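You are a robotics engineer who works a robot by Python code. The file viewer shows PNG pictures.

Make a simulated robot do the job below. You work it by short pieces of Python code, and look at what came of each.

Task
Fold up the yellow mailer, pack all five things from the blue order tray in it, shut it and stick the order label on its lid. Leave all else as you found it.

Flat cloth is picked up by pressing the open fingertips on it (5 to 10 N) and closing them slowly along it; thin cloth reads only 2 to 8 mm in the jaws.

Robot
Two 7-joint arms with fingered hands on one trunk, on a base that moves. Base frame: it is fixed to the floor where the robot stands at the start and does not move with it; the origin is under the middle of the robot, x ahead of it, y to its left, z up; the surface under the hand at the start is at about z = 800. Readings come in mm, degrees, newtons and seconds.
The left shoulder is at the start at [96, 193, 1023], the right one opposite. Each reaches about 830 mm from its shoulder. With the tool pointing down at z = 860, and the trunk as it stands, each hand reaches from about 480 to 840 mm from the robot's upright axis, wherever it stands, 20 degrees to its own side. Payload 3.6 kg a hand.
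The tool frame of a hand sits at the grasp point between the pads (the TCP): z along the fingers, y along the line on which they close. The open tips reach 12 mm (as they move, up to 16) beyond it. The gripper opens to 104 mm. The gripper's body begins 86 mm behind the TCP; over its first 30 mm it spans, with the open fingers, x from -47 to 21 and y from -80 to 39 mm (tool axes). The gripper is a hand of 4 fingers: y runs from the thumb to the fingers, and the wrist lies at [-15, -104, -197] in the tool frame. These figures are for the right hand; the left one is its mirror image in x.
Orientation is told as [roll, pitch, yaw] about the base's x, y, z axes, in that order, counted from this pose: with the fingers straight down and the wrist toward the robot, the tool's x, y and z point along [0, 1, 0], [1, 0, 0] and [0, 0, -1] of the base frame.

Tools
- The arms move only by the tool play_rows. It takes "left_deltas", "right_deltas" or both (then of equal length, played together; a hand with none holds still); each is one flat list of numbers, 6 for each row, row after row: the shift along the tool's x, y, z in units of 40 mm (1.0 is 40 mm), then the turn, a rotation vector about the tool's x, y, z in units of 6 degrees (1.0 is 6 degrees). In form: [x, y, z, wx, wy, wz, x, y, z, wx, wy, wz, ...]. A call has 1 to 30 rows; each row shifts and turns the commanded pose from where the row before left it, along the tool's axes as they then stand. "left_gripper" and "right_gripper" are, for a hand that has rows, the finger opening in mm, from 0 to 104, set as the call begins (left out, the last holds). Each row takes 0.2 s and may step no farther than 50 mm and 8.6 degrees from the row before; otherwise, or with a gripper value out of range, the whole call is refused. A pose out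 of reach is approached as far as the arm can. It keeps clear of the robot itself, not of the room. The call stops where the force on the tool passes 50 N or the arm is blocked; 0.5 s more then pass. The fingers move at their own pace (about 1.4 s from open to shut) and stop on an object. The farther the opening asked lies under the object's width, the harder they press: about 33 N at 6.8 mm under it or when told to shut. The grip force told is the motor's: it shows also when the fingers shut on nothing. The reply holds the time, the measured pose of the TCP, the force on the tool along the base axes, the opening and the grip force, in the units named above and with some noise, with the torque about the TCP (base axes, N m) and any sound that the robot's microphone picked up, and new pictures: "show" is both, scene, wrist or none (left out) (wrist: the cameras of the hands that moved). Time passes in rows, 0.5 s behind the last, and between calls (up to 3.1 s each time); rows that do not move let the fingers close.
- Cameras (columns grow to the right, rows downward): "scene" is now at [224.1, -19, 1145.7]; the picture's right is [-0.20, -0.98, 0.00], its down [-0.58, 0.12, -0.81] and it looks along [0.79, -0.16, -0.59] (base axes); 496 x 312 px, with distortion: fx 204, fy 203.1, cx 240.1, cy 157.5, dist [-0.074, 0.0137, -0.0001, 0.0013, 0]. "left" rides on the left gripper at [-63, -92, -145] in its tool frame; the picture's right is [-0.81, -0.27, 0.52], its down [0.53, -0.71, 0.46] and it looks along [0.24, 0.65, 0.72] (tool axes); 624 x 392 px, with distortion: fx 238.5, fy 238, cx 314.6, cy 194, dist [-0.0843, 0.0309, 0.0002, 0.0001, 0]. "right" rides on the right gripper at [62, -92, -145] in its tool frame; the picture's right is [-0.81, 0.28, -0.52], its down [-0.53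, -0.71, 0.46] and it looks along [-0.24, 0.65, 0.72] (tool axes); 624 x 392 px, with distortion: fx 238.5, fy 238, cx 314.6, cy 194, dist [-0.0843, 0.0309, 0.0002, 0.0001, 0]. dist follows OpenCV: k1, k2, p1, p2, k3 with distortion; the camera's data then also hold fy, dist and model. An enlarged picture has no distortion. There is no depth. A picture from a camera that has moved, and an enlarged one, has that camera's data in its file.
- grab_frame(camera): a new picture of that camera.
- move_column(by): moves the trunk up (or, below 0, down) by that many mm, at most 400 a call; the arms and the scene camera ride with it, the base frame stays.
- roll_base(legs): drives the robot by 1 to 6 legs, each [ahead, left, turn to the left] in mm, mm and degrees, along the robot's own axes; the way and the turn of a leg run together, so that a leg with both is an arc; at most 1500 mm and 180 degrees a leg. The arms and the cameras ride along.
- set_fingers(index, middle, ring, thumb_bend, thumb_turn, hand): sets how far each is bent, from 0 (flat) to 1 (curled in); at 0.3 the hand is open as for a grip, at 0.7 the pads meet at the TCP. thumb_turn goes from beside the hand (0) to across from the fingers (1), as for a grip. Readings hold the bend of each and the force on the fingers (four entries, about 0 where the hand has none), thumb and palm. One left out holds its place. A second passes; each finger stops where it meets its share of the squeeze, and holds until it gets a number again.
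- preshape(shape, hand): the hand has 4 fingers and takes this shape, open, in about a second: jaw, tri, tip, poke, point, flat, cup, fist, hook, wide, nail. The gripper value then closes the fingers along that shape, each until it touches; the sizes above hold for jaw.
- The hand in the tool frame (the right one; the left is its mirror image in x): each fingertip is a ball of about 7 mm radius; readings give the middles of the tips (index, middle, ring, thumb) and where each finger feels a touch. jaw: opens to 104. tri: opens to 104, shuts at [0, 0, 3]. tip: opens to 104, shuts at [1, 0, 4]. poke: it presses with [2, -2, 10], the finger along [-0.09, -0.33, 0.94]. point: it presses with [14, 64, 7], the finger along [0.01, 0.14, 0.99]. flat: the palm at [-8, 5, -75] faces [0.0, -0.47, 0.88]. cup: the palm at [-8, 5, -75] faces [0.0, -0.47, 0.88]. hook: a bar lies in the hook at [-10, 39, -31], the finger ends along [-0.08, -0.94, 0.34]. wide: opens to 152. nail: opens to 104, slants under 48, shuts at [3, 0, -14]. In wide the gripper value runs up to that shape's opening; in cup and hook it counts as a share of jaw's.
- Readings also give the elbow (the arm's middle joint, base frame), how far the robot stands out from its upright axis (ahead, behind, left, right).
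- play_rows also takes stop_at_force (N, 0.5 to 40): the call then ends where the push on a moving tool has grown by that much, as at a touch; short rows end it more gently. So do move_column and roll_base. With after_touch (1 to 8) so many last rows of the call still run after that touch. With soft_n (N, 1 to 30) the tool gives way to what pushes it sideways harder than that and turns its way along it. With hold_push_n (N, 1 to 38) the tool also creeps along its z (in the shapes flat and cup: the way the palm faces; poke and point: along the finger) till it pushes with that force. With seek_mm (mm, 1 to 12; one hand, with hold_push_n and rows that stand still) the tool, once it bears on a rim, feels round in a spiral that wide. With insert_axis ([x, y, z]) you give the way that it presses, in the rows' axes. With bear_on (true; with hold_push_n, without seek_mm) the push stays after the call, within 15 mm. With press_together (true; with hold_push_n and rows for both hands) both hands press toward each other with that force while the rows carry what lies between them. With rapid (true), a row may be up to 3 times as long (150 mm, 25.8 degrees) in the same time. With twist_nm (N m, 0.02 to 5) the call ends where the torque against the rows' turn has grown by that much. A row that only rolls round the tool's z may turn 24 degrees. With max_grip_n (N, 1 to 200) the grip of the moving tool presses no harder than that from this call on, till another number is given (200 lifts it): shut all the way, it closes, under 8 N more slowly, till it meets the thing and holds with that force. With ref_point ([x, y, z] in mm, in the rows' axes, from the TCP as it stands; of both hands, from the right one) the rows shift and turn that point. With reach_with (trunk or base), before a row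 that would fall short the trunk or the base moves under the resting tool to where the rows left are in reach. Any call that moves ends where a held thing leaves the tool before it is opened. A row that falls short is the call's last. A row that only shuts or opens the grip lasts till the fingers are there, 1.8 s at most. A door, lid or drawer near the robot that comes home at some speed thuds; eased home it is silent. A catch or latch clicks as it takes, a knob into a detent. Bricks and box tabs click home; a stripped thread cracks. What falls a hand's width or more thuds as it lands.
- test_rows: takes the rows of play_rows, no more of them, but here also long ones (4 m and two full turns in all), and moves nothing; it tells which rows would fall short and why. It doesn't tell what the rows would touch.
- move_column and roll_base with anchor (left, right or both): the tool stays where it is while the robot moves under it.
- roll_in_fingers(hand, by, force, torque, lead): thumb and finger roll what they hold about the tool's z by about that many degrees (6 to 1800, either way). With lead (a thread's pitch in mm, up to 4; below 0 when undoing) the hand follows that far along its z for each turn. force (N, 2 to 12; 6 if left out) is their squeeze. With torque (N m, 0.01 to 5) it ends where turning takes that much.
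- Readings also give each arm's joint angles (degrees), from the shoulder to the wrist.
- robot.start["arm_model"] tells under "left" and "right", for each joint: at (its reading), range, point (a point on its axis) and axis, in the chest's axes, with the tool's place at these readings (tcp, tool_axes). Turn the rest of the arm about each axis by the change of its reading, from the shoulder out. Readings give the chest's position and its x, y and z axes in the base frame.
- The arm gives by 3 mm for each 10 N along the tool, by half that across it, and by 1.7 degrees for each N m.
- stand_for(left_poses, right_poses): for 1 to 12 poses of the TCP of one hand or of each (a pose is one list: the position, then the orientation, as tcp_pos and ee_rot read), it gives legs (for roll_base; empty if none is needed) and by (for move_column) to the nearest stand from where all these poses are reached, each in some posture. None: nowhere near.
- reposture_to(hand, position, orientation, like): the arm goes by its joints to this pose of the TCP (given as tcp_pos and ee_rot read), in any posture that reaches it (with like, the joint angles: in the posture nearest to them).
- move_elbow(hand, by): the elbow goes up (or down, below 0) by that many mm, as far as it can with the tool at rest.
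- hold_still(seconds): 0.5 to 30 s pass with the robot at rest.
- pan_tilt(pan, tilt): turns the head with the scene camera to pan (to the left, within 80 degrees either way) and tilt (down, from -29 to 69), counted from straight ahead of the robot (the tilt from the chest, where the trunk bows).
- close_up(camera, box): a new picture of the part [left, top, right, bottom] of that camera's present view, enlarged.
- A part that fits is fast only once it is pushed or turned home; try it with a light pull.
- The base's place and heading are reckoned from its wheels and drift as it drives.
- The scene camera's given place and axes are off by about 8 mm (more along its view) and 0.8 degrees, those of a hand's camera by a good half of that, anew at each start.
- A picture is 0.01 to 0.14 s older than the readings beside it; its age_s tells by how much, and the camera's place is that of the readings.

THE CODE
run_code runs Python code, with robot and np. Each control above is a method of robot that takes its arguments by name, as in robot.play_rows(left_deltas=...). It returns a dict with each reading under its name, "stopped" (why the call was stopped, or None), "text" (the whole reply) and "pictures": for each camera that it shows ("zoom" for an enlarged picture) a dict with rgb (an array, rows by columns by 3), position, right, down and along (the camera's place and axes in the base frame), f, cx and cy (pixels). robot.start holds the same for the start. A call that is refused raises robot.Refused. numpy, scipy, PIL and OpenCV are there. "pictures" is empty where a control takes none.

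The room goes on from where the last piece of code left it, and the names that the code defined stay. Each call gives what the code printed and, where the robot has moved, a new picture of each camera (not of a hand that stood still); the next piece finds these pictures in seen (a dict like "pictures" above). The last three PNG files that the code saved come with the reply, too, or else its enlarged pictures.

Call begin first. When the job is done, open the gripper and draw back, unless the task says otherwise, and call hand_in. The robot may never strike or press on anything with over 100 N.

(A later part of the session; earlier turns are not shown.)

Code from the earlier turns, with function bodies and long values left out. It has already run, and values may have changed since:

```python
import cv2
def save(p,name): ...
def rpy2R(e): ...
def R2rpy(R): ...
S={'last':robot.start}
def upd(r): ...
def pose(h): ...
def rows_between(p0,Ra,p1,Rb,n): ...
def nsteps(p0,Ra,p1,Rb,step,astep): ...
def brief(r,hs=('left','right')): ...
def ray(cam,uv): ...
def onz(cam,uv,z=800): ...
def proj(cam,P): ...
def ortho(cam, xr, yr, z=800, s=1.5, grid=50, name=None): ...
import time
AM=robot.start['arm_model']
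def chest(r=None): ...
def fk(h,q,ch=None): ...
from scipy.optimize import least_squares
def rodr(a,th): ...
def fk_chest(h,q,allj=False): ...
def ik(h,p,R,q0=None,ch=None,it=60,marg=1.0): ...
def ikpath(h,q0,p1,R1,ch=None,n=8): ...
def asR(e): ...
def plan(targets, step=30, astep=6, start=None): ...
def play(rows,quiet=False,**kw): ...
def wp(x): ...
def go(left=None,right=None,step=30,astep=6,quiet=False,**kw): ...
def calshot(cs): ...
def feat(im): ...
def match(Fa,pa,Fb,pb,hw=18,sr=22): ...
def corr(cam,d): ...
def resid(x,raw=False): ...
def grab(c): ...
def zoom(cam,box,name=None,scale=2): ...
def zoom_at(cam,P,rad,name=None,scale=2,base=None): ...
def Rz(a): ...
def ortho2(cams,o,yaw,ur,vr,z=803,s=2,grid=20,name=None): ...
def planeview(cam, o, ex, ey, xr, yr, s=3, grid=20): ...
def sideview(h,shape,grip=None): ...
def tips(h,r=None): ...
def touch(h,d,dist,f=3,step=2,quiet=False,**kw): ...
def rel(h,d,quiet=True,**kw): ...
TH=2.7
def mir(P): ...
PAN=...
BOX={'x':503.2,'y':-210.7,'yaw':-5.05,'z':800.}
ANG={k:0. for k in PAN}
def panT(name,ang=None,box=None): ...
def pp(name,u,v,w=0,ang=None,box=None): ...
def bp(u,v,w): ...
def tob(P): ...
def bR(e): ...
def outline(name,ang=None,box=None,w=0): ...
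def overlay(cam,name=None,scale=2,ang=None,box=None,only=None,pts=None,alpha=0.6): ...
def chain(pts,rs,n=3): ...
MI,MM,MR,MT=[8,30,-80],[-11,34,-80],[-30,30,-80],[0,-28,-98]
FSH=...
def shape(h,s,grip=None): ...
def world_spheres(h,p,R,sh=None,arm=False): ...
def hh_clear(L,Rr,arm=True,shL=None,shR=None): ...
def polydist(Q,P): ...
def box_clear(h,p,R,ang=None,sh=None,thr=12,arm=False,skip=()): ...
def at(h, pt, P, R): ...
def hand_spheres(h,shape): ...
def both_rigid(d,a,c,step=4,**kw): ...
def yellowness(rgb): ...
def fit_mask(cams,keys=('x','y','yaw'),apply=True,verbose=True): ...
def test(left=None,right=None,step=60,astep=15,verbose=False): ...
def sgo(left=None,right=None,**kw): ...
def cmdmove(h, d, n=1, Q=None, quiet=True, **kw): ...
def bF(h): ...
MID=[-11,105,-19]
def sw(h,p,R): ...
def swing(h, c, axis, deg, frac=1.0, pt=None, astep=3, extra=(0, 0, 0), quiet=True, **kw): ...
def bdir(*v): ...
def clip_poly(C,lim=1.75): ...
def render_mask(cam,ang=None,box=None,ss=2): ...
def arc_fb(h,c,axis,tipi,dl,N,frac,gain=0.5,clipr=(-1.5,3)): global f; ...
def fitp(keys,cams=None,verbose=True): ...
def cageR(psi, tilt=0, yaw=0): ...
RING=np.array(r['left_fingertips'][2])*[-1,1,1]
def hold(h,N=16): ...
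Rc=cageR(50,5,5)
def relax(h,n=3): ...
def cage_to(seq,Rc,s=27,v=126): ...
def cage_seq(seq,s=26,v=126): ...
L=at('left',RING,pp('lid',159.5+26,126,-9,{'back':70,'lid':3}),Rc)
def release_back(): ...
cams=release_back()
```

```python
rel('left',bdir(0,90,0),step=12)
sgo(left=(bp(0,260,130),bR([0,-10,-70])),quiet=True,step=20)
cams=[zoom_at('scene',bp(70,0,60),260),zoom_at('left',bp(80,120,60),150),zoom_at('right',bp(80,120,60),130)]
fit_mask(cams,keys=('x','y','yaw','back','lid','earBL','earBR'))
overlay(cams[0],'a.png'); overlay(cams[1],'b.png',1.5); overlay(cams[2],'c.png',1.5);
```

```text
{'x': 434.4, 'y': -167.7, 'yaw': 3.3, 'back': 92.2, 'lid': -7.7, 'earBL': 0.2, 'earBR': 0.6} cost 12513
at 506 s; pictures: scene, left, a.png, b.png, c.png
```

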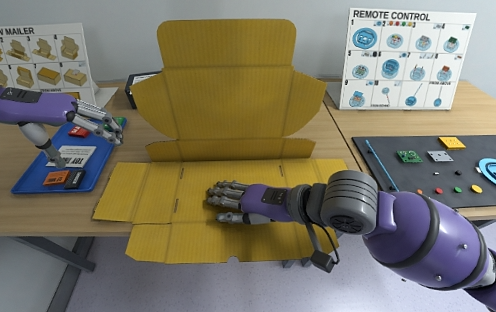

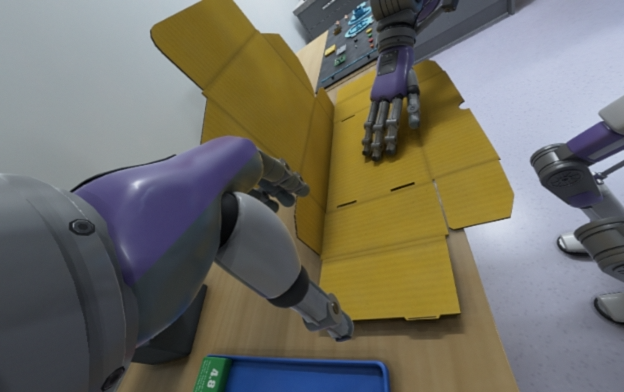

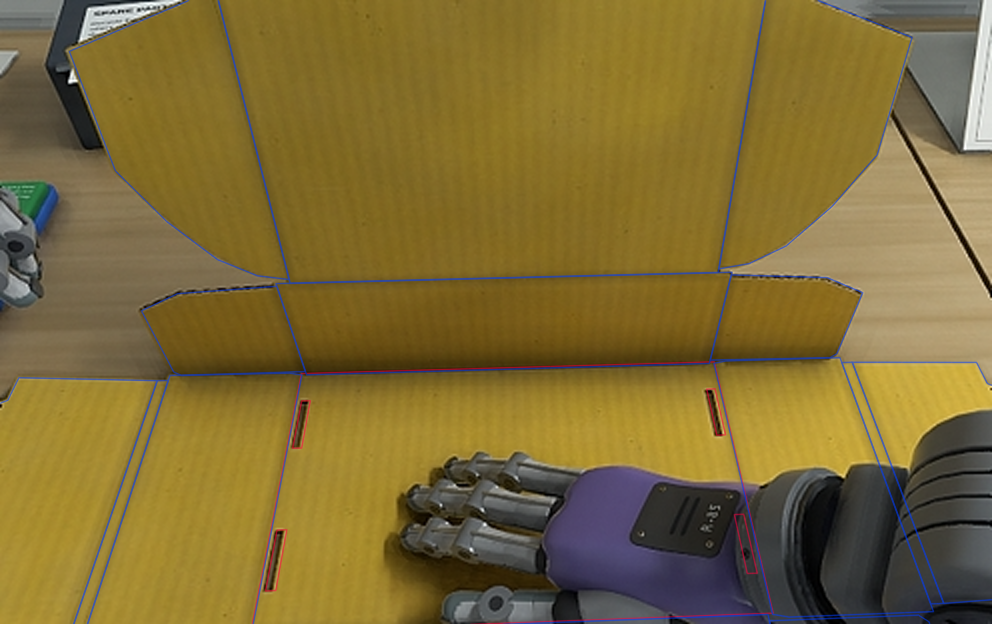

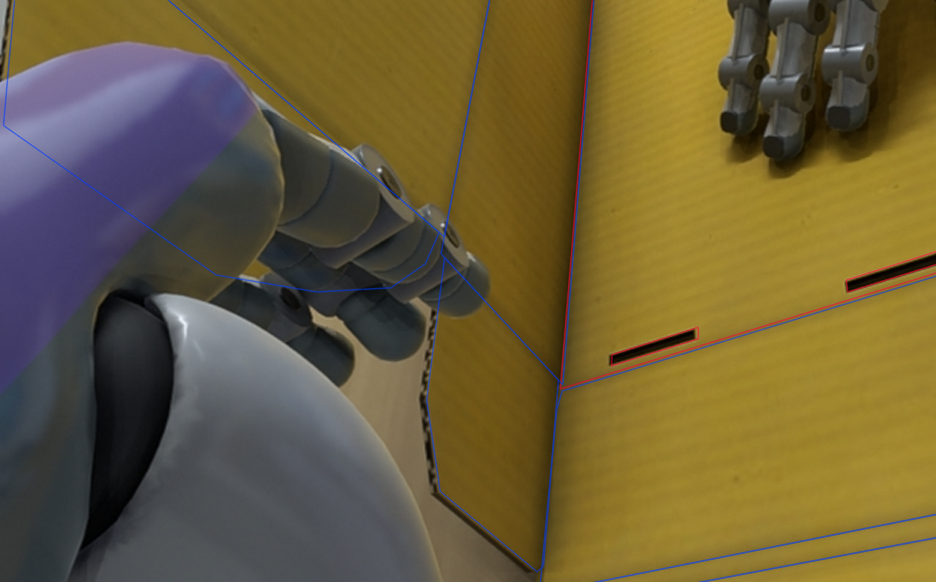

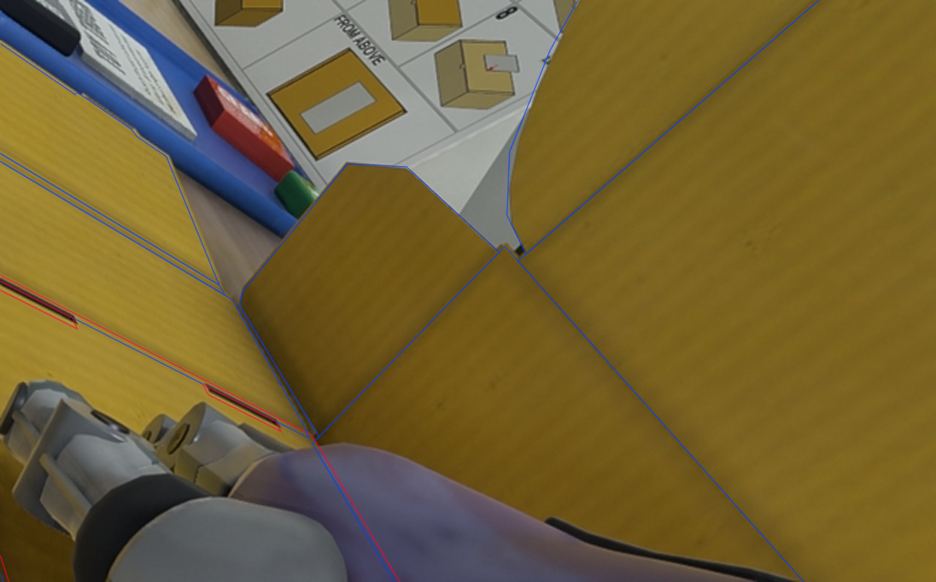

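```python
def unhold(h,up=60):
    cmdmove(h,[0,0,22],n=6); 
    if up>22: rel(h,[0,0,up-15],step=20)
unhold('right',70)
sgo(left=(bp(-60,280,170),bR([0,-10,-50])),quiet=True); shape('left','flat')
r=upd(robot.roll_base(legs=[[-150,15,0]])); print(r['robot x, y, heading'])
upd(robot.pan_tilt(pan=0,tilt=44))
cams=[zoom_at('scene',bp(0,0,60),380),grab('left')]; fit_mask(cams,keys=('x','y','yaw','back','lid')); overlay(cams[0],'a.png')
Rr=at('right',MID,bp(32,10,22),bR([0,-6,82])); print(sw('right',*Rr),box_clear('right',Rr[0]-[0,0,20],Rr[1],ang={'front':133},thr=25,arm=True,skip=('base',)))
RF=bR([0,-18,-42])
for a in (0,30,60,90,115,133):
    L=at('left',MID,pp('front',-81.3-66,50,-8.5,{'front':a}),RF); print(a,sw('left',*L),hh_clear(L,Rr),box_clear('left',*L,ang={'front':a},thr=6))
```

```text
[-168.2, -181.2, 1.0]
{'x': 433.5, 'y': -170.2, 'yaw': 3.1, 'back': 89.7, 'lid': -2.0} cost 1009
541 [('front', 'index', 18), ('front', 'thumb', 0), ('front', 'thumbtip', 9), ('front', 'palm', 9), ('back', 'ring', 24), ('back', 'ringtip', 23), ('earFR', 'thumb', 8), ('earFR', 'palm', 11), ('earFR', 'wrist', 22), ('table', 'middletip', -11)]
0 259 (145.0, 'middletip', 'thumbtip') [('front', 'indextip', 5), ('front', 'middle', -2), ('front', 'middletip', 1), ('front', 'ring', -5), ('front', 'ringtip', 2)]
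30 239 (132.3, 'middletip', 'thumbtip') [('front', 'middle', 5), ('front', 'middletip', 6), ('front', 'ring', 2), ('front', 'ringtip', 4)]
60 239 (114.3, 'middletip', 'thumbtip') [('front', 'middletip', 6), ('front', 'ring', 6), ('front', 'ringtip', 1)]
90 261 (94.4, 'middletip', 'thumbtip') [('front', 'middletip', 2), ('front', 'ringtip', -3)]
115 288 (79.9, 'middletip', 'indextip') [('front', 'middletip', -1), ('front', 'ringtip', -6)]
133 308 (63.0, 'middletip', 'indextip') [('front', 'middletip', -3), ('front', 'ring', 5), ('front', 'ringtip', -8)]
at 516 s; pictures: scene, right, left, a.png
```

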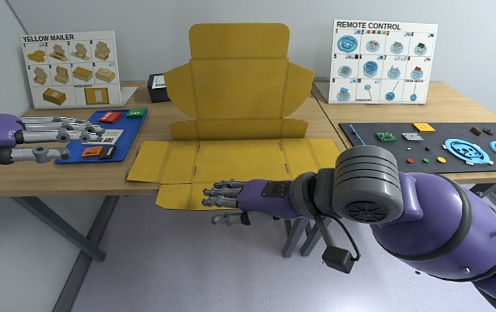

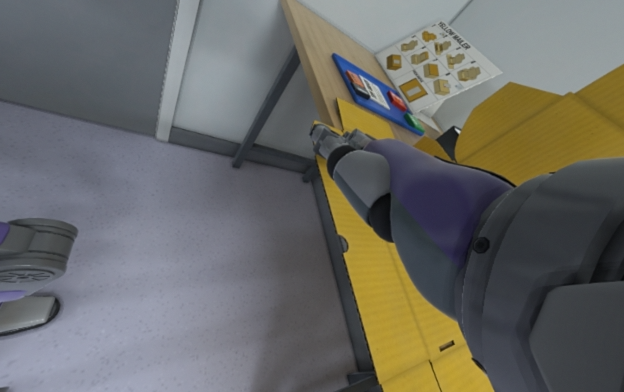

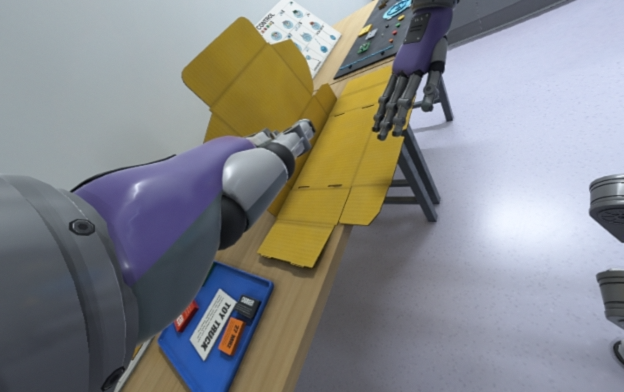

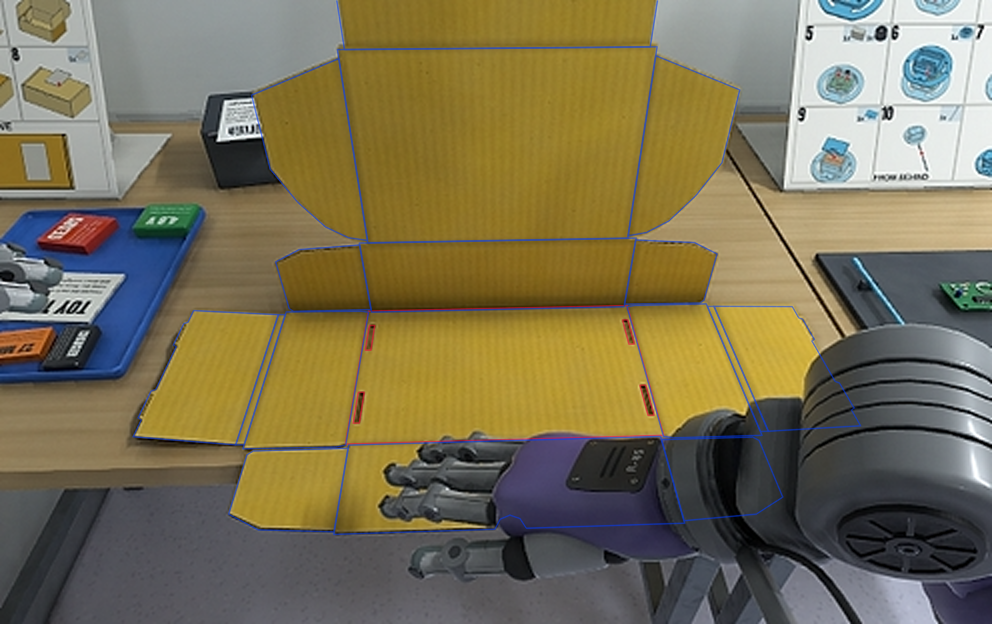

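```python
FSH['flat']=[[MI,[10,63,-50],[11,81,-33],[11,94,-23]],[MM,[-11,72,-52],[-11,91,-31],[-11,105,-19]],[MR,[-31,64,-50],[-32,83,-33],[-33,96,-23]],[MT,[30,6,-70],[42,38,-55],[43,55,-46]]]
print(S['last']['left_fingertips'])
Rr=at('right',MID,bp(44,10,22),bR([0,-4,84])); print(sw('right',*Rr),box_clear('right',Rr[0]-[0,0,16],Rr[1],ang={'front':133},thr=25,arm=True,skip=('base',)))
RF=bR([0,-20,-55]); RG=[-33,97,-24]
for a in (0,30,60,90,115,133):
    L=at('left',RG,pp('front',-81.3-67,95,-8.5,{'front':a}),RF); print(a,sw('left',*L),hh_clear(L,Rr),box_clear('left',*L,ang={'front':a},thr=6))
```

```text
[[-10.7, 96.3, -25.7], [9.9, 107.9, -19.7], [32.1, 96.6, -24.4], [-40.6, 56.0, -47.3]]
559 [('front', 'thumb', 8), ('front', 'thumbtip', 16), ('back', 'ring', 10), ('back', 'ringtip', 8), ('back', 'palm', 13), ('lid', 'ring', 21), ('lid', 'palm', 13), ('dustR', 'palm', 12), ('dustR', 'wrist', 15), ('earFR', 'thumb', 23), ('earBR', 'palm', 13), ('earBR', 'wrist', 23), ('table', 'middletip', -1)]
0 296 (177.1, 'middletip', 'thumbtip') [('front', 'middle', 3), ('front', 'middletip', 1), ('front', 'ring', -6), ('front', 'ringtip', -2), ('earFL', 'ring', 1)]
30 277 (166.5, 'middletip', 'thumbtip') [('front', 'ring', 2), ('front', 'ringtip', 1), ('earFL', 'ring', 6)]
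60 279 (149.2, 'middletip', 'thumbtip') [('front', 'ringtip', 1)]
90 300 (128.6, 'middletip', 'thumbtip') [('front', 'ringtip', 0)]
115 327 (111.8, 'middletip', 'indextip') [('front', 'ringtip', 0)]
133 347 (95.4, 'middletip', 'indextip') [('front', 'ringtip', 0)]
at 516 s; pictures: none, as the robot has not moved
```

```python
sgo(right=[(Rr[0]+bdir(-25,0,70),Rr[1]),(Rr[0]+bdir(0,0,30),Rr[1]),Rr],step=15,quiet=True)
hold('right',14); relax('right',2)
cams=[zoom_at('scene',bp(0,0,60),380),grab('right')]; fit_mask(cams,keys=('x','y','yaw'))
RF=bR([0,-20,-55])
def fpose(a,r=67,off=-8.5): return at('left',RG,pp('front',-81.3-r,95,off,{'front':a}),RF)
W=[at('left',RG,bp(-200,130,70),RF),at('left',RG,bp(-200,130,-24),RF),at('left',RG,bp(-148,95,-24),RF)]
sgo(left=W,step=15,quiet=True,stop_at_force=6); brief(S['last'],['left'])
for seq in ((0,10,20,30,45),(60,75,90)):
    r=sgo(left=[fpose(a) for a in seq],step=6,stop_at_force=9,quiet=True); f=bF('left'); ANG['front']=seq[-1]
    cams=fitp(('front',)); print(r['stopped'],f,S['last']['left_finger forces'],S['last']['right_mean force'])
overlay(cams[0],'a.png'); overlay(cams[2],'b.png',1.5);
```

```text
hold [-0.8, 6.4, 13.4] [1.3, 7.5, 4.7, 0.0, 0.0, 0.1] [ 19.3   1.9   8.9  42.8  11.    7.3 -13.4 -37.1  26.1]
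relaxed [-0.7  3.1 13.9]
{'x': 435.3, 'y': -170.6, 'yaw': 3.3} cost 8210
left hand would fall short: row 3, 4 (row 3: joint 4 at its end (1 is at the shoulder); short by 35.0 mm and 1.0 degrees; another posture of the arm reaches the last pose; with reach_with the robot looks for a place from which the rows are in reach)
left 
Traceback (most recent call last):
  File "code66", line 8, in <module>
    sgo(left=W,step=15,quiet=True,stop_at_force=6); brief(S['last'],['left'])
    ~~~^^^^^^^^^^^^^^^^^^^^^^^^^^^^^^^^^^^^^^^^^^^
  File "code28", line 14, in sgo
    assert test(left=left,right=right),'out of reach'
           ~~~~^^^^^^^^^^^^^^^^^^^^^^^
AssertionError: out of reach
at 528 s; pictures: scene, right, 761_zoom.png
```

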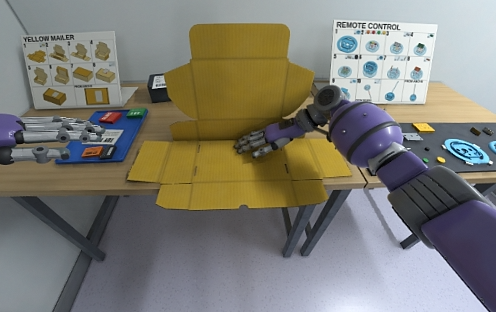

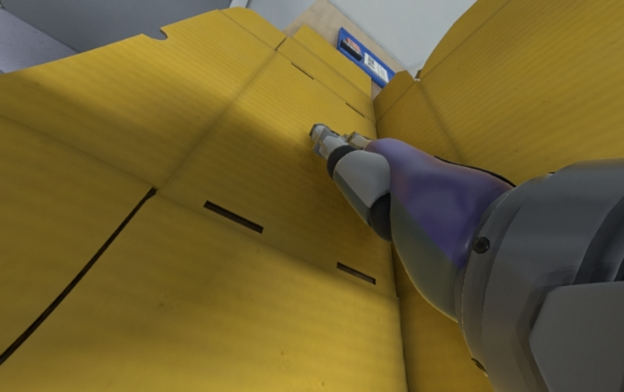

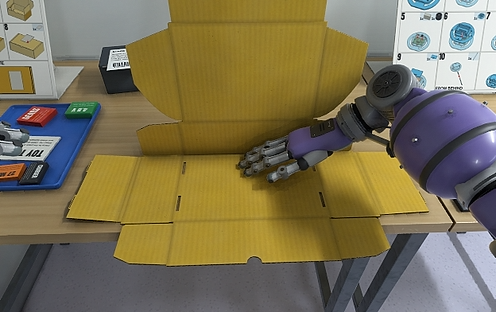

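```python
W=[at('left',RG,bp(-152,270,90),RF),at('left',RG,bp(-152,270,-30),RF),at('left',RG,bp(-160,180,-30),RF),at('left',RG,bp(-150,95,-26),RF)]
for w in W: print(sw('left',*w),box_clear('left',*w,thr=12))
sgo(left=W,step=15,quiet=True,stop_at_force=6); brief(S['last'],['left'])
for seq in ((0,10,20,30,45),(60,75,90)):
    r=sgo(left=[fpose(a) for a in seq],step=6,stop_at_force=9,quiet=True); f=bF('left'); ANG['front']=seq[-1]
    cams=fitp(('front',)); print(r['stopped'],f,S['last']['left_finger forces'],S['last']['right_mean force'])
overlay(cams[0],'a.png'); overlay(cams[2],'b.png',1.5);
```

```text
336 []
390 []
335 []
309 [('front', 'ring', 10), ('earFL', 'ring', 12)]
left hand would fall short: row 6, 7, 8, 9 (row 6: joint 3, 5 at its end (1 is at the shoulder); short by 45.0 mm and 0.0 degrees; another posture of the arm reaches the last pose; with reach_with the robot looks for a place from which the rows are in reach)
left 
Traceback (most recent call last):
  File "code67", line 4, in <module>
    sgo(left=W,step=15,quiet=True,stop_at_force=6); brief(S['last'],['left'])
    ~~~^^^^^^^^^^^^^^^^^^^^^^^^^^^^^^^^^^^^^^^^^^^
  File "code28", line 14, in sgo
    assert test(left=left,right=right),'out of reach'
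           ~~~~^^^^^^^^^^^^^^^^^^^^^^^
AssertionError: out of reach
at 528 s; pictures: scene
```

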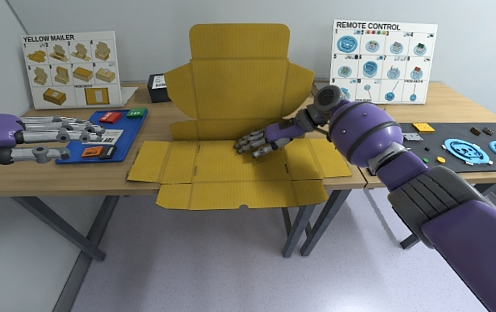

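```python
print(S['last']['left_joint angles'],S['last']['left_elbow'])
def postures(h,poses,n=24,seed=0,show=6):
    rng=np.random.default_rng(seed); lim=np.array(AM[h]['range']); res=[]
    for i in range(n):
        q=rng.uniform(lim[:,0]*0.8+lim[:,1]*0.2,lim[:,0]*0.2+lim[:,1]*0.8); q[3]=100
        q,err=ik(h,np.array(poses[0][0]),asR(poses[0][1]),q,it=80)
        if err>1: continue
        q0=q.copy(); worst=0; mg=np.minimum(q-lim[:,0],lim[:,1]-q)[[0,1,2,4,5,6]].min(); el=fk(h,q)[2][3]
        for p,R in poses[1:]:
            q,err=ikpath(h,q,np.array(p),asR(R),n=2); worst=max(worst,err); mg=min(mg,np.minimum(q-lim[:,0],lim[:,1]-q)[[0,1,2,4,5,6]].min())
        res.append((round(worst),round(mg),q0,q,el))
    res.sort(key=lambda x:(x[0]>1,-x[1]))
    for r_ in res[:show]: print(r_[0],r_[1],r_[2].round(),r_[3].round(),'elbow',r_[4].round())
    return res
res=postures('left',W+[fpose(a) for a in (0,30,60,90,133)],n=30,show=10)
```

```text
[70.5, 116.8, -39.3, 129.6, 139.1, -38.2, -45.4] [-148.7, 299.7, 1199.3]
0 41 [  4.  45.  40. 124. 101. -74. -50.] [ 40.  30.  -2. 120.  65. -71. -30.] elbow [-175.  247.  894.]
0 40 [  5.  44.  40. 124. 100. -75. -50.] [ 40.  29.  -2. 120.  64. -72. -30.] elbow [-173.  244.  890.]
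0 38 [ 70. 109. -71. 124. -10.  28.  76.] [ 86.  70. -75. 120.  74. -22.  -5.] elbow [-131.  319. 1153.]
0 37 [  8.  41.  40. 124.  98. -78. -49.] [ 40.  25.   1. 120.  63. -76. -32.] elbow [-166.  234.  876.]
0 34 [ 48. 113. -56. 124.  13.  28.  55.] [105.  71. -96. 121.  72. -16.   1.] elbow [-102.  312. 1188.]
0 24 [ 13.  36.  41. 124. -85.  85. 132.] [  40.   19.    5.  121. -120.   82.  145.] elbow [-152.  215.  854.]
0 19 [  6.  43.  40. 124. -80.  76. 130.] [  40.   28.   -1.  121. -116.   73.  149.] elbow [-171.  241.  886.]
0 9 [  9. 133. -40. 124.  60.  47.  14.] [-38. 118.  38. 121. 152.   4. -70.] elbow [  11.  258. 1259.]
0 7 [-45.  69.  61. 124. -51.  40. 111.] [ 137.   65. -135.  120.   19.   -4.   61.] elbow [-178.  314. 1056.]
0 6 [ 31.  20.  47. 124. -96. 109. 131.] [  44.   -2.   18.  121. -131.  100.  132.] elbow [-82. 142. 800.]
at 528 s; pictures: none, as the robot has not moved
```

```python
r=upd(robot.move_elbow(hand='left',by=-250)); print(r['left_joint angles'],r['left_elbow'])
sgo(left=W,step=15,quiet=True,stop_at_force=6); brief(S['last'],['left']); print(S['last']['left_joint angles'],S['last']['left_elbow'])
for seq in ((0,10,20,30,45),(60,75,90)):
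    r=sgo(left=[fpose(a) for a in seq],step=6,stop_at_force=9,quiet=True); f=bF('left'); ANG['front']=seq[-1]
    cams=fitp(('front',)); print(r['stopped'],f,S['last']['left_finger forces'],S['last']['right_mean force'])
overlay(cams[0],'a.png'); overlay(cams[2],'b.png',1.5);
```

```text
[165.6, 105.3, -112.1, 129.6, 110.2, -66.9, -21.0] [-125.9, 324.1, 1040.7]
left hand would fall short: row 6, 7, 8, 9 (row 6: joint 3, 5 at its end (1 is at the shoulder); short by 45.0 mm and 0.0 degrees; another posture of the arm reaches the last pose; with reach_with the robot looks for a place from which the rows are in reach)
left 
Traceback (most recent call last):
  File "code69", line 3, in <module>
    sgo(left=W,step=15,quiet=True,stop_at_force=6); brief(S['last'],['left']); print(S['last']['left_joint angles'],S['last']['left_elbow'])
    ~~~^^^^^^^^^^^^^^^^^^^^^^^^^^^^^^^^^^^^^^^^^^^
  File "code28", line 14, in sgo
    assert test(left=left,right=right),'out of reach'
           ~~~~^^^^^^^^^^^^^^^^^^^^^^^
AssertionError: out of reach
at 531 s; pictures: scene
```

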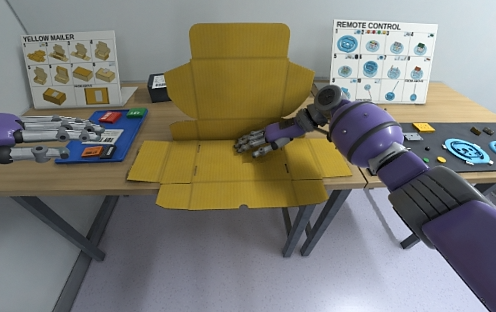

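```python
print(pose('left')[0])
sgo(left=([260,190,1030],bR([0,-20,-45])),quiet=True)
r=upd(robot.reposture_to(hand='left',position=[260,190,1030],orientation=list(R2rpy(bR([0,-20,-45]))),like=[40,45,10,120,90,-70,-30])); print(r['left_joint angles'],r['left_elbow']); brief(r)
print(test(left=W+[fpose(a) for a in (0,30,60,90,133)]))
```

```text
[209.1 120.5 969.1]
[6.7, 75.8, 55.8, 110.8, 115.8, -70.8, -29.0] [-103.4, 324.2, 1033.5]
t=537.5 stopped=None
 left p=[260.2, 189.3, 1030.0] rot=[0.0, -20.1, -41.6] F=[0.7, 0.9, 0.5] w=96.1 g=0.1
 right p=[461.4, -260.2, 773.8] rot=[-0.7, -7.2, 86.9] F=[-0.6, -1.6, 15.0] w=96.2 g=0.1
True
at 537 s; pictures: scene, left
```

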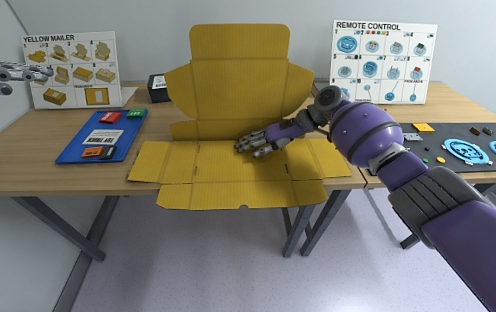

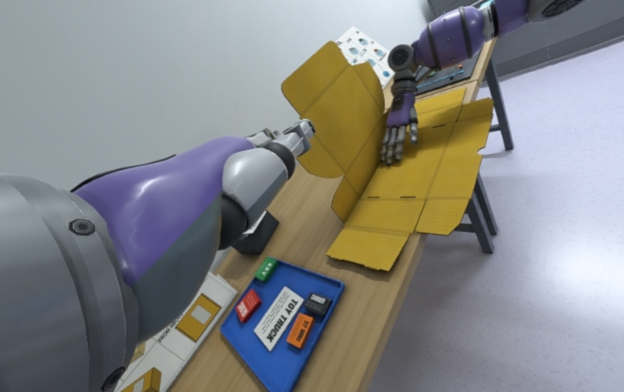

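```python
sgo(left=W,step=15,quiet=True,stop_at_force=6); brief(S['last'],['left']); print(S['last']['left_joint angles'],S['last']['left_elbow'])
assert not S['last']['stopped']
for seq in ((0,10,20,30,45),(60,75,90)):
    r=sgo(left=[fpose(a) for a in seq],step=6,stop_at_force=9,quiet=True); f=bF('left'); ANG['front']=seq[-1]
    cams=fitp(('front',)); print(r['stopped'],f,S['last']['left_finger forces'],S['last']['right_mean force'])
overlay(cams[0],'a.png'); overlay(cams[2],'b.png',1.5);
```

```text
t=558.7 stopped=None
 left p=[201.4, -38.1, 716.8] rot=[0.4, -19.9, -51.7] F=[0.4, -0.6, 0.2] w=96.1 g=0.0
  left joints allow a turn about the tool's z of: [260.0, -50.0]
[10.9, 36.7, -2.2, 130.0, 63.5, -50.5, -37.1] [-161.9, 201.4, 841.5]
{'front': 61.9} cost 9465
None [-3.2 -0.4 -2.8] [0.0, 0.0, 4.4, 0.0, 0.0, 0.0] [1.17, -0.11, 18.44]
{'front': 90.8} cost 12299
None [-2.6 -0.  -0.4] [0.0, 0.0, 2.5, 0.1, 0.0, 0.1] [2.64, 1.84, 14.51]
at 566 s; pictures: scene, left, a.png, b.png
```

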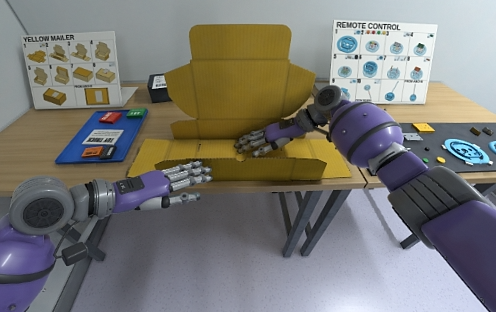

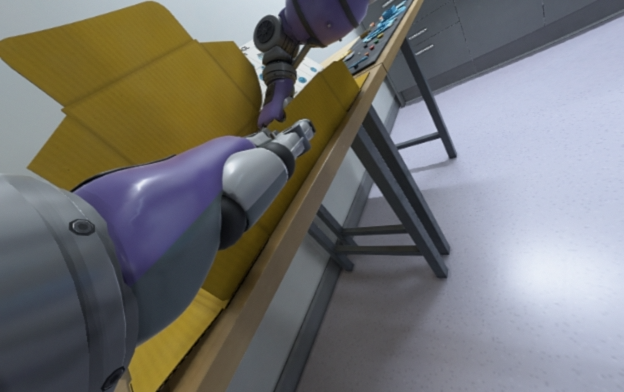

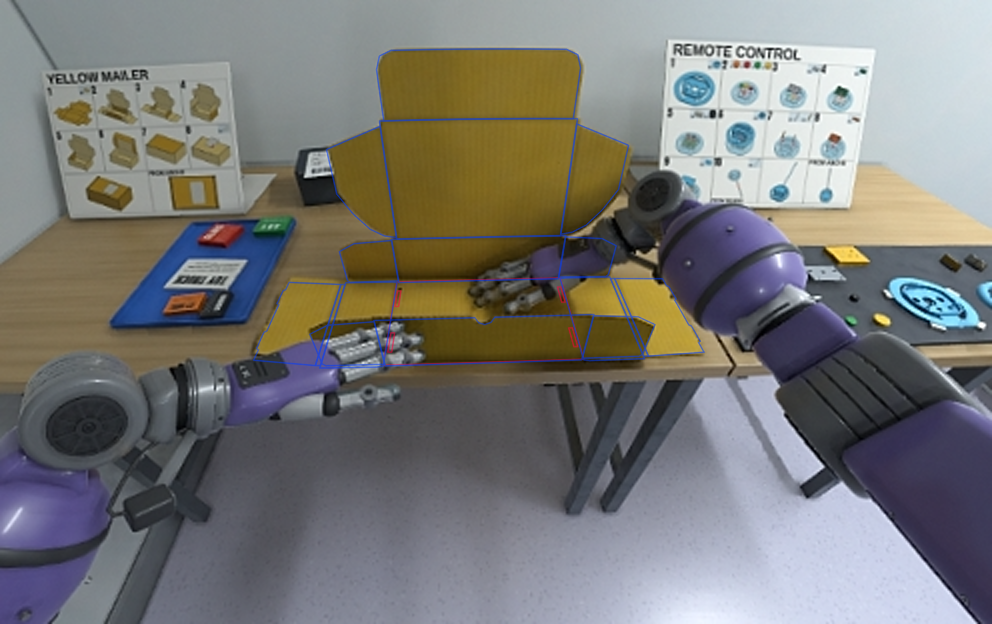

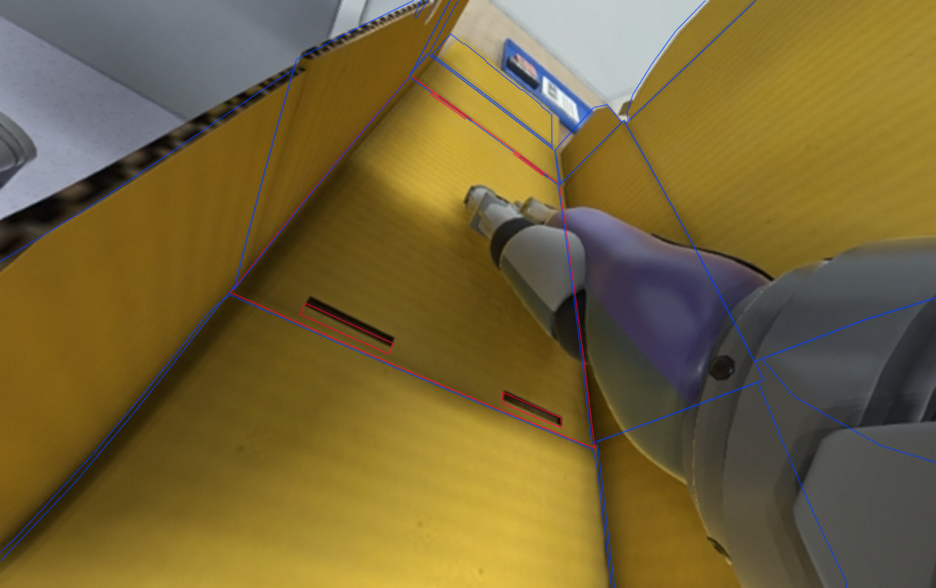

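```python
fit_mask([zoom_at('scene',bp(0,0,60),380),grab('right')],keys=('x','y','yaw','front'))
print(box_clear('right',*pose('right'),ang={'front':131},thr=25,arm=True,skip=('base','back','lid')))
r=sgo(left=[fpose(a) for a in (100,110,120,129)],step=5,stop_at_force=9,quiet=True); f=bF('left'); ANG['front']=128
cams=fitp(('front',),[zoom_at('scene',bp(-50,0,50),300),grab('right')]); print(r['stopped'],f,S['last']['left_finger forces'],S['last']['right_mean force'],tob(tips('left'))[2]); overlay(cams[1],'b.png',1.5)
upd(robot.hold_still(seconds=1.5))
r=sgo(left=[fpose(a) for a in (115,100,85,70)],step=7,quiet=True); f=bF('left'); ANG['front']=90; print(f,S['last']['left_finger forces'])
cams=fitp(('front',),[zoom_at('scene',bp(-50,0,50),300),grab('right'),grab('left')]); overlay(cams[0],'a.png'); overlay(cams[1],'c.png',1.5);
```

```text
{'x': 433.6, 'y': -170.0, 'yaw': 1.7, 'front': 95.7} cost 10150
[('front', 'thumb', 16), ('front', 'thumbtip', 23), ('dustR', 'palm', 11), ('dustR', 'wrist', 14), ('earBR', 'palm', 10), ('earBR', 'wrist', 16), ('table', 'middletip', -1)]
{'front': 126.9} cost 14271
None [-2.6 -0.2  2.8] [0.1, 0.0, 3.8, 0.1, 0.0, 0.0] [3.72, 1.02, 13.9] [-45.5  95.6  60.1]
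[ 0.1  0.5 -0.3] [0.0, 0.1, 0.1, 0.0, 0.1, 0.0]
{'front': 95.1} cost 10389
at 575 s; pictures: scene, right, left, b.png, a.png, c.png
```

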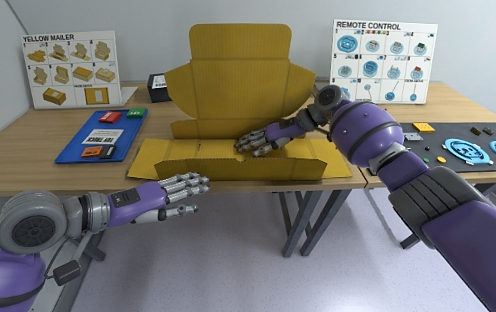

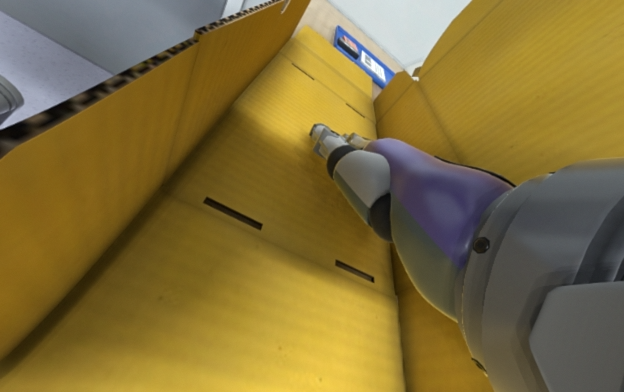

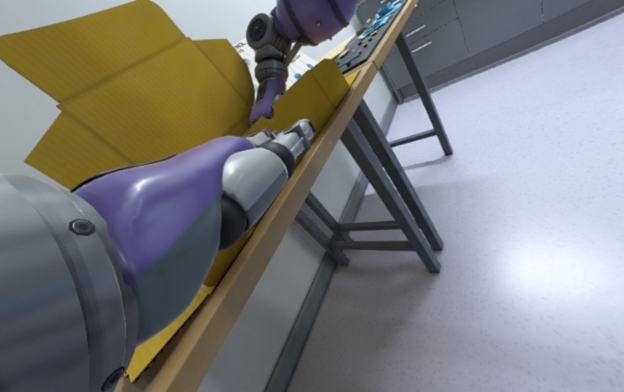

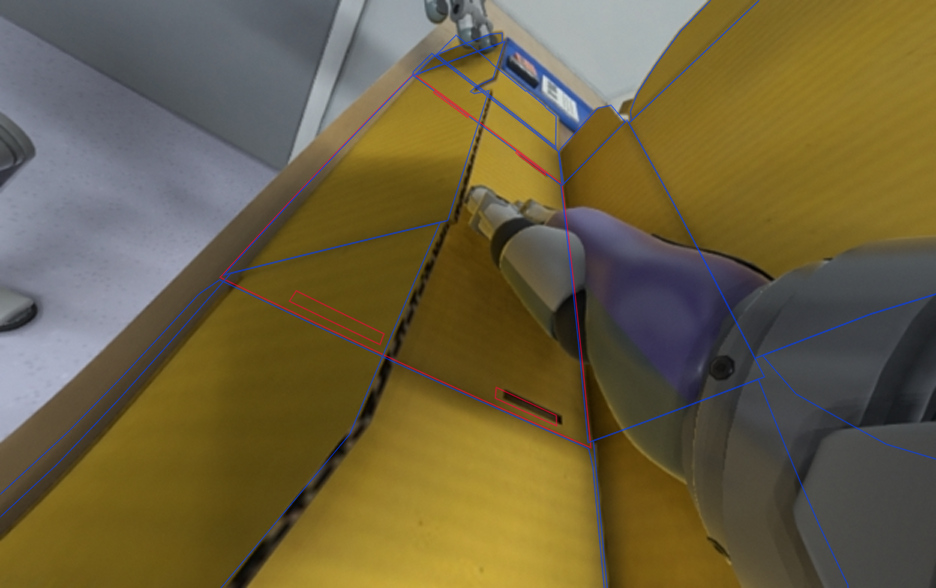

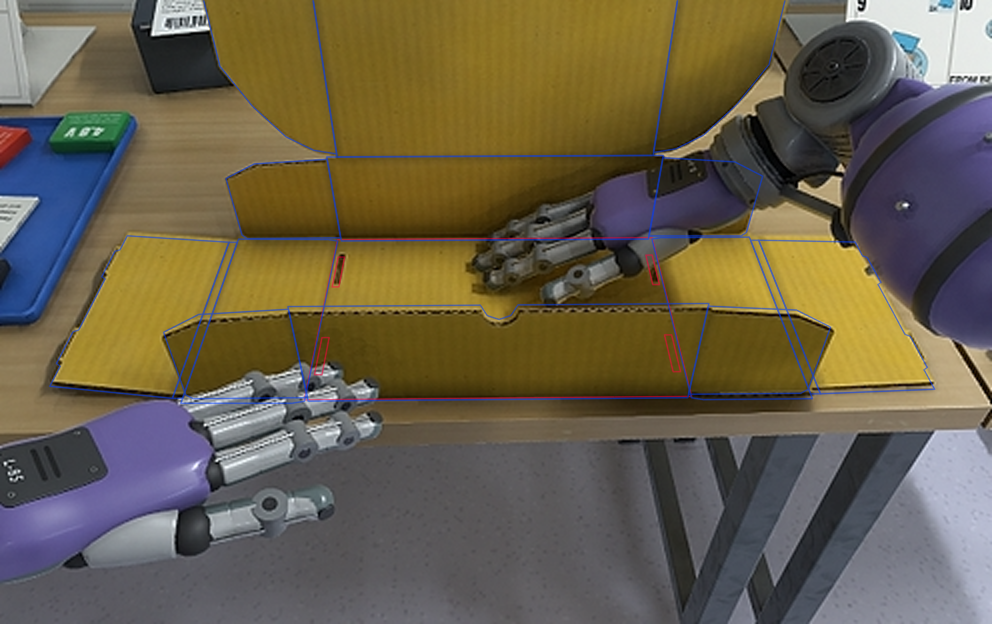

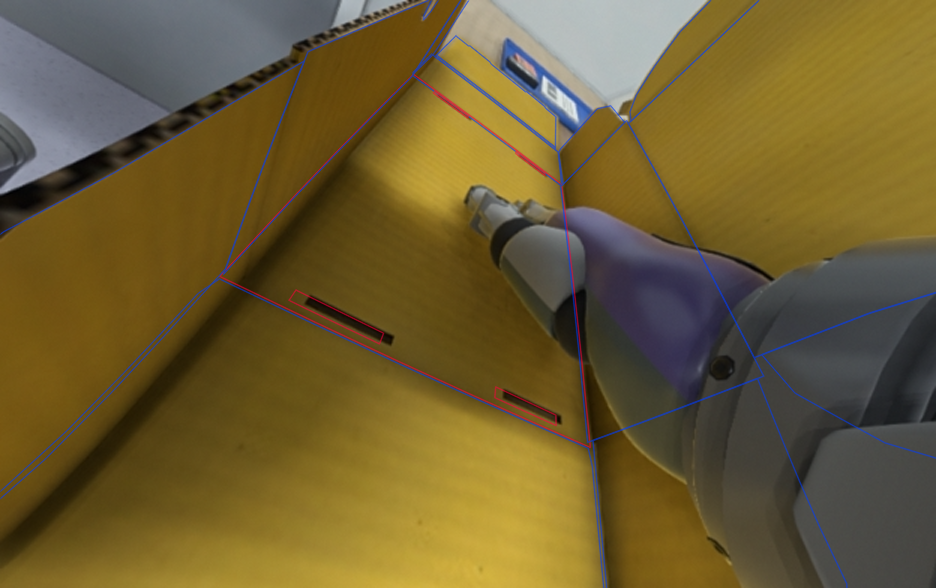

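```python
from scipy.ndimage import map_coordinates
def cut_edges():
    E=[]
    hinges={k:[] for k in PAN}
    for k,(par,hg,P) in PAN.items():
        if par: hinges[k].append(hg); hinges[par].append(hg)
    for k,(par,hg,P) in PAN.items():
        P=np.array(P,float); area=np.sum(P[:,0]*np.roll(P[:,1],-1)-np.roll(P[:,0],-1)*P[:,1])
        for i in range(len(P)):
            a,b=P[i],P[(i+1)%len(P)]; L=np.linalg.norm(b-a)
            if L<18: continue
            if any(abs(a['uv'.index(ax)]-c)<0.1 and abs(b['uv'.index(ax)]-c)<0.1 for ax,c in hinges[k]): continue
            if k.startswith('dust') and min(abs(a[1]),abs(b[1]))<183 and max(a[0],b[0])<240: continue
            d=(b-a)/L; n=np.array([d[1],-d[0]])*np.sign(area); m=max(2,int(L/9))
            for t in (np.arange(m)+0.5)/m: E.append((k,a+(b-a)*(0.06+0.88*t),d,n,0))
    for a in (1,-1):
        for b in (1,-1):
            for u in (31,43,55): E.append(('base',np.array([a*u,b*119.5]),np.array([1.,0]),np.array([0,1.]),1))
            for u in (26,60): E.append(('base',np.array([a*u,b*119.5]),np.array([0,1.]),np.array([a*(1 if u==60 else -1),0.]),2))
    return E
EDG=cut_edges(); EK=np.array([e[0] for e in EDG]); EP=np.array([[*e[1],0] for e in EDG]); ED=np.array([[*e[2],0] for e in EDG]); EN=np.array([[*e[3],0] for e in EDG]); ET=np.array([e[4] for e in EDG])
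def edge_world(ang,box):
    P=np.zeros_like(EP);D=P.copy();N=P.copy();Wn=P.copy(); T={}
    for k in PAN:
        R,t=panT(k,ang,box); T[k]=(R,t); m=EK==k; P[m]=EP[m]@R.T+t; D[m]=ED[m]@R.T; N[m]=EN[m]@R.T; Wn[m]=R[:,2]
    return P,D,N,Wn,T
def hidden(P,o,T,own,marg=1.5,hands=True):
    d=P-o; hid=np.zeros(len(P),bool); L=np.linalg.norm(d,axis=1)
    for k,(R,t) in T.items():
        ol=R.T@(o-t); dl=d@R; s=-ol[2]/np.where(abs(dl[:,2])<1e-6,1e-6,dl[:,2]); Q=ol[:2]+dl[:,:2]*s[:,None]
        hid|=(own!=k)&(s>0)&(s*L<L-2.0)&(polydist(Q,PAN[k][2])<marg)
    return hid
def fit_edges(cams,keys,apply=True,verbose=True,ranges=(7,4,2.5),prior=None,draw=None):
    def sp(x):
        b=dict(BOX); a={}
        for k,v in zip(keys,x):
            if k in ANG: a[k]=v
            else: b[k]=v
        return a,b
    nk=len(keys); x=np.r_[[ANG[k] if k in ANG else BOX.get(k,0) for k in keys],np.zeros(3*len(cams))].astype(float); x0=x.copy()
    maps=[]
    for c in cams:
        f=c['rgb'].astype(np.float32); y=yellowness(c['rgb'])
        maps.append((np.log(f[...,0]+f[...,1]+12),y))
    def camk(i,x): return corr(cams[i],np.r_[0,0,0,x[nk+3*i:nk+3*i+3]])
    for rg in ranges:
        a,b=sp(x); P,D,N,Wn,T=edge_world(a,b); obs=[]
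        for i,c0 in enumerate(cams):
            c=camk(i,x); o=c['position']; V=o-P; dist=np.linalg.norm(V,axis=1); V/=dist[:,None]; dep=(P-o)@c['along']
            facing=(N*V).sum(1); off=np.zeros_like(P); mode=np.where(facing>0.3,0,np.where(facing<0.05,1,-1))
            off[mode==1]=(Wn*np.sign((Wn*V).sum(1))[:,None]*TH/2)[mode==1]
            mode[ET==1]=0; mode[ET==2]=2; off[ET>0]=Wn[ET>0]*TH/2
            Pw=P+off; H,Wd=c['rgb'].shape[:2]
            ok=(mode>=0)&(dep>25)&(dep>0.45*dist)&~hidden(Pw,o,T,EK)
            uv=proj(c,Pw); tv=proj(c,Pw+D)-uv; tl=np.linalg.norm(tv,axis=1); tv/=tl[:,None]+1e-9; nv=np.c_[-tv[:,1],tv[:,0]]
            s=c['f']/np.maximum(dep,1); ok&=(uv[:,0]>4)&(uv[:,0]<Wd-5)&(uv[:,1]>4)&(uv[:,1]<H-5)&(tl>0.2*s)
            outn=((proj(c,Pw+N)-uv)*nv).sum(1); nv*=np.where(outn<0,-1,1)[:,None]
            for j in np.where(ok)[0]:
                w=max(1.2,1.6*s[j]); ext=rg*s[j]+2*w+2; ts=np.arange(-ext,ext,0.5); al=np.linspace(-1,1,7)*(3.5 if ET[j]<2 else 1.2)*tl[j]
                G=uv[j]+ts[:,None,None]*nv[j]+al[None,:,None]*tv[j]
                I=map_coordinates(maps[i][0],[G[...,1],G[...,0]],order=1,mode='nearest').mean(1); Y=map_coordinates(maps[i][1],[G[...,1],G[...,0]],order=1,mode='nearest').mean(1)
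                k=int(round(2*w*(1.5 if ET[j]==1 else 1)))+1; Im=np.roll(I,k); Ip=np.roll(I,-k); Ym=np.roll(Y,k); Yp=np.roll(Y,-k)
                if mode[j]==0: sc=(np.minimum(Im,Ip)-cv2.GaussianBlur(I[:,None],(0,0),max(1,w*0.8)).ravel())*(np.maximum(Ym,Yp)>0.17); th=0.12
                elif mode[j]==1: sc=(np.roll(Y,2)-np.roll(Y,-2))*(Ym>0.17)*(Yp<0.15); th=0.04
                else: sc=(np.roll(I,-2)-np.roll(I,2))*(Yp>0.17); th=0.25
                sc=np.where(abs(ts)<=rg*s[j]+0.5,sc,-9); m=sc.argmax()
                if sc[m]>th: obs.append((i,j,uv[j]+ts[m]*nv[j],nv[j],off[j],max(0.45*s[j],0.5)*(1.5 if ET[j]==1 else 1)))
        if not obs: print('no edges'); return
        oi=np.array([o[0] for o in obs]); oj=np.array([o[1] for o in obs]); ouv=np.array([o[2] for o in obs]); on=np.array([o[3] for o in obs]); oo=np.array([o[4] for o in obs]); osg=np.array([o[5] for o in obs])
        sig=np.r_[[(prior or {}).get(k,8) for k in keys],np.concatenate([[0.05]*3 if abs(c['position']-cams_head()).max()<60 else [0.15]*3 for c in cams])]
        def res(x):
            a,b=sp(x); P=edge_world(a,b)[0]; r=np.zeros(len(obs))
            for i in range(len(cams)):
                m=oi==i
                if m.any(): r[m]=((proj(camk(i,x),P[oj[m]]+oo[m])-ouv[m])*on[m]).sum(1)/osg[m]
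            return r
        def full(x):
            r=res(x); k=max(1.0,rg/2.5); return np.r_[np.sign(r)*k*np.sqrt(np.log1p((r/k)**2)),(x-x0)/sig]
        so=least_squares(full,x,x_scale=sig,max_nfev=12); x=so.x
    r=res(x); cov=np.linalg.inv(so.jac.T@so.jac); a,b=sp(x)
    if apply: BOX.update(b); ANG.update(a)
    if verbose: print('  '.join('%s %.1f(%.1f)'%(k,v,s_) for k,v,s_ in zip(keys,x,np.sqrt(np.diag(cov)))),'| n',len(r),'inl %.2f'%np.mean(abs(r)<2))
    out=[camk(i,x) for i in range(len(cams))]
    for i,nm in enumerate(draw or []):
        if not nm: continue
        sc=2 if out[i]['rgb'].shape[1]<600 else 1.6; im=overlay(out[i],None,sc,alpha=0.4)
        for uv_,rr in zip(ouv[oi==i],r[oi==i]): cv2.circle(im,tuple(np.round((uv_+0.5)*sc-0.5).astype(int)),2,(0,255,0) if abs(rr)<2 else (255,0,255),-1)
        save(im,nm)
    return out
def cams_head():
    c,Rc_=chest(); return c+Rc_@np.array([46.,0,178])
print(cams_head(),grab('scene')['position'])
cams=[zoom_at('scene',bp(0,110,50),190),zoom_at('scene',bp(0,-110,50),190),grab('right'),zoom_at('scene',bp(80,0,200),230)]
BOX.update(x=435.5,y=-170.3,yaw=2.6); ANG['front']=92
t=time.time(); fit_edges(cams,('x','y','yaw','front','back','lid','innerL','innerR','earFL','earFR','earBL'),draw=['a.png','b.png','c.png']); print(time.time()-t)
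```

```text
[  33.7 -175.  1220.9] [  32.  -174.7 1196.2]
x 436.5(0.3)  y -169.9(0.3)  yaw 1.8(0.1)  front 88.4(0.2)  back 93.2(0.3)  lid -5.5(0.5)  innerL 6.8(0.3)  innerR 0.9(0.3)  earFL -1.3(0.3)  earFR -0.4(0.4)  earBL 0.3(0.3) | n 232 inl 0.93
3.49833607673645
at 575 s; pictures: a.png, b.png, c.png
```

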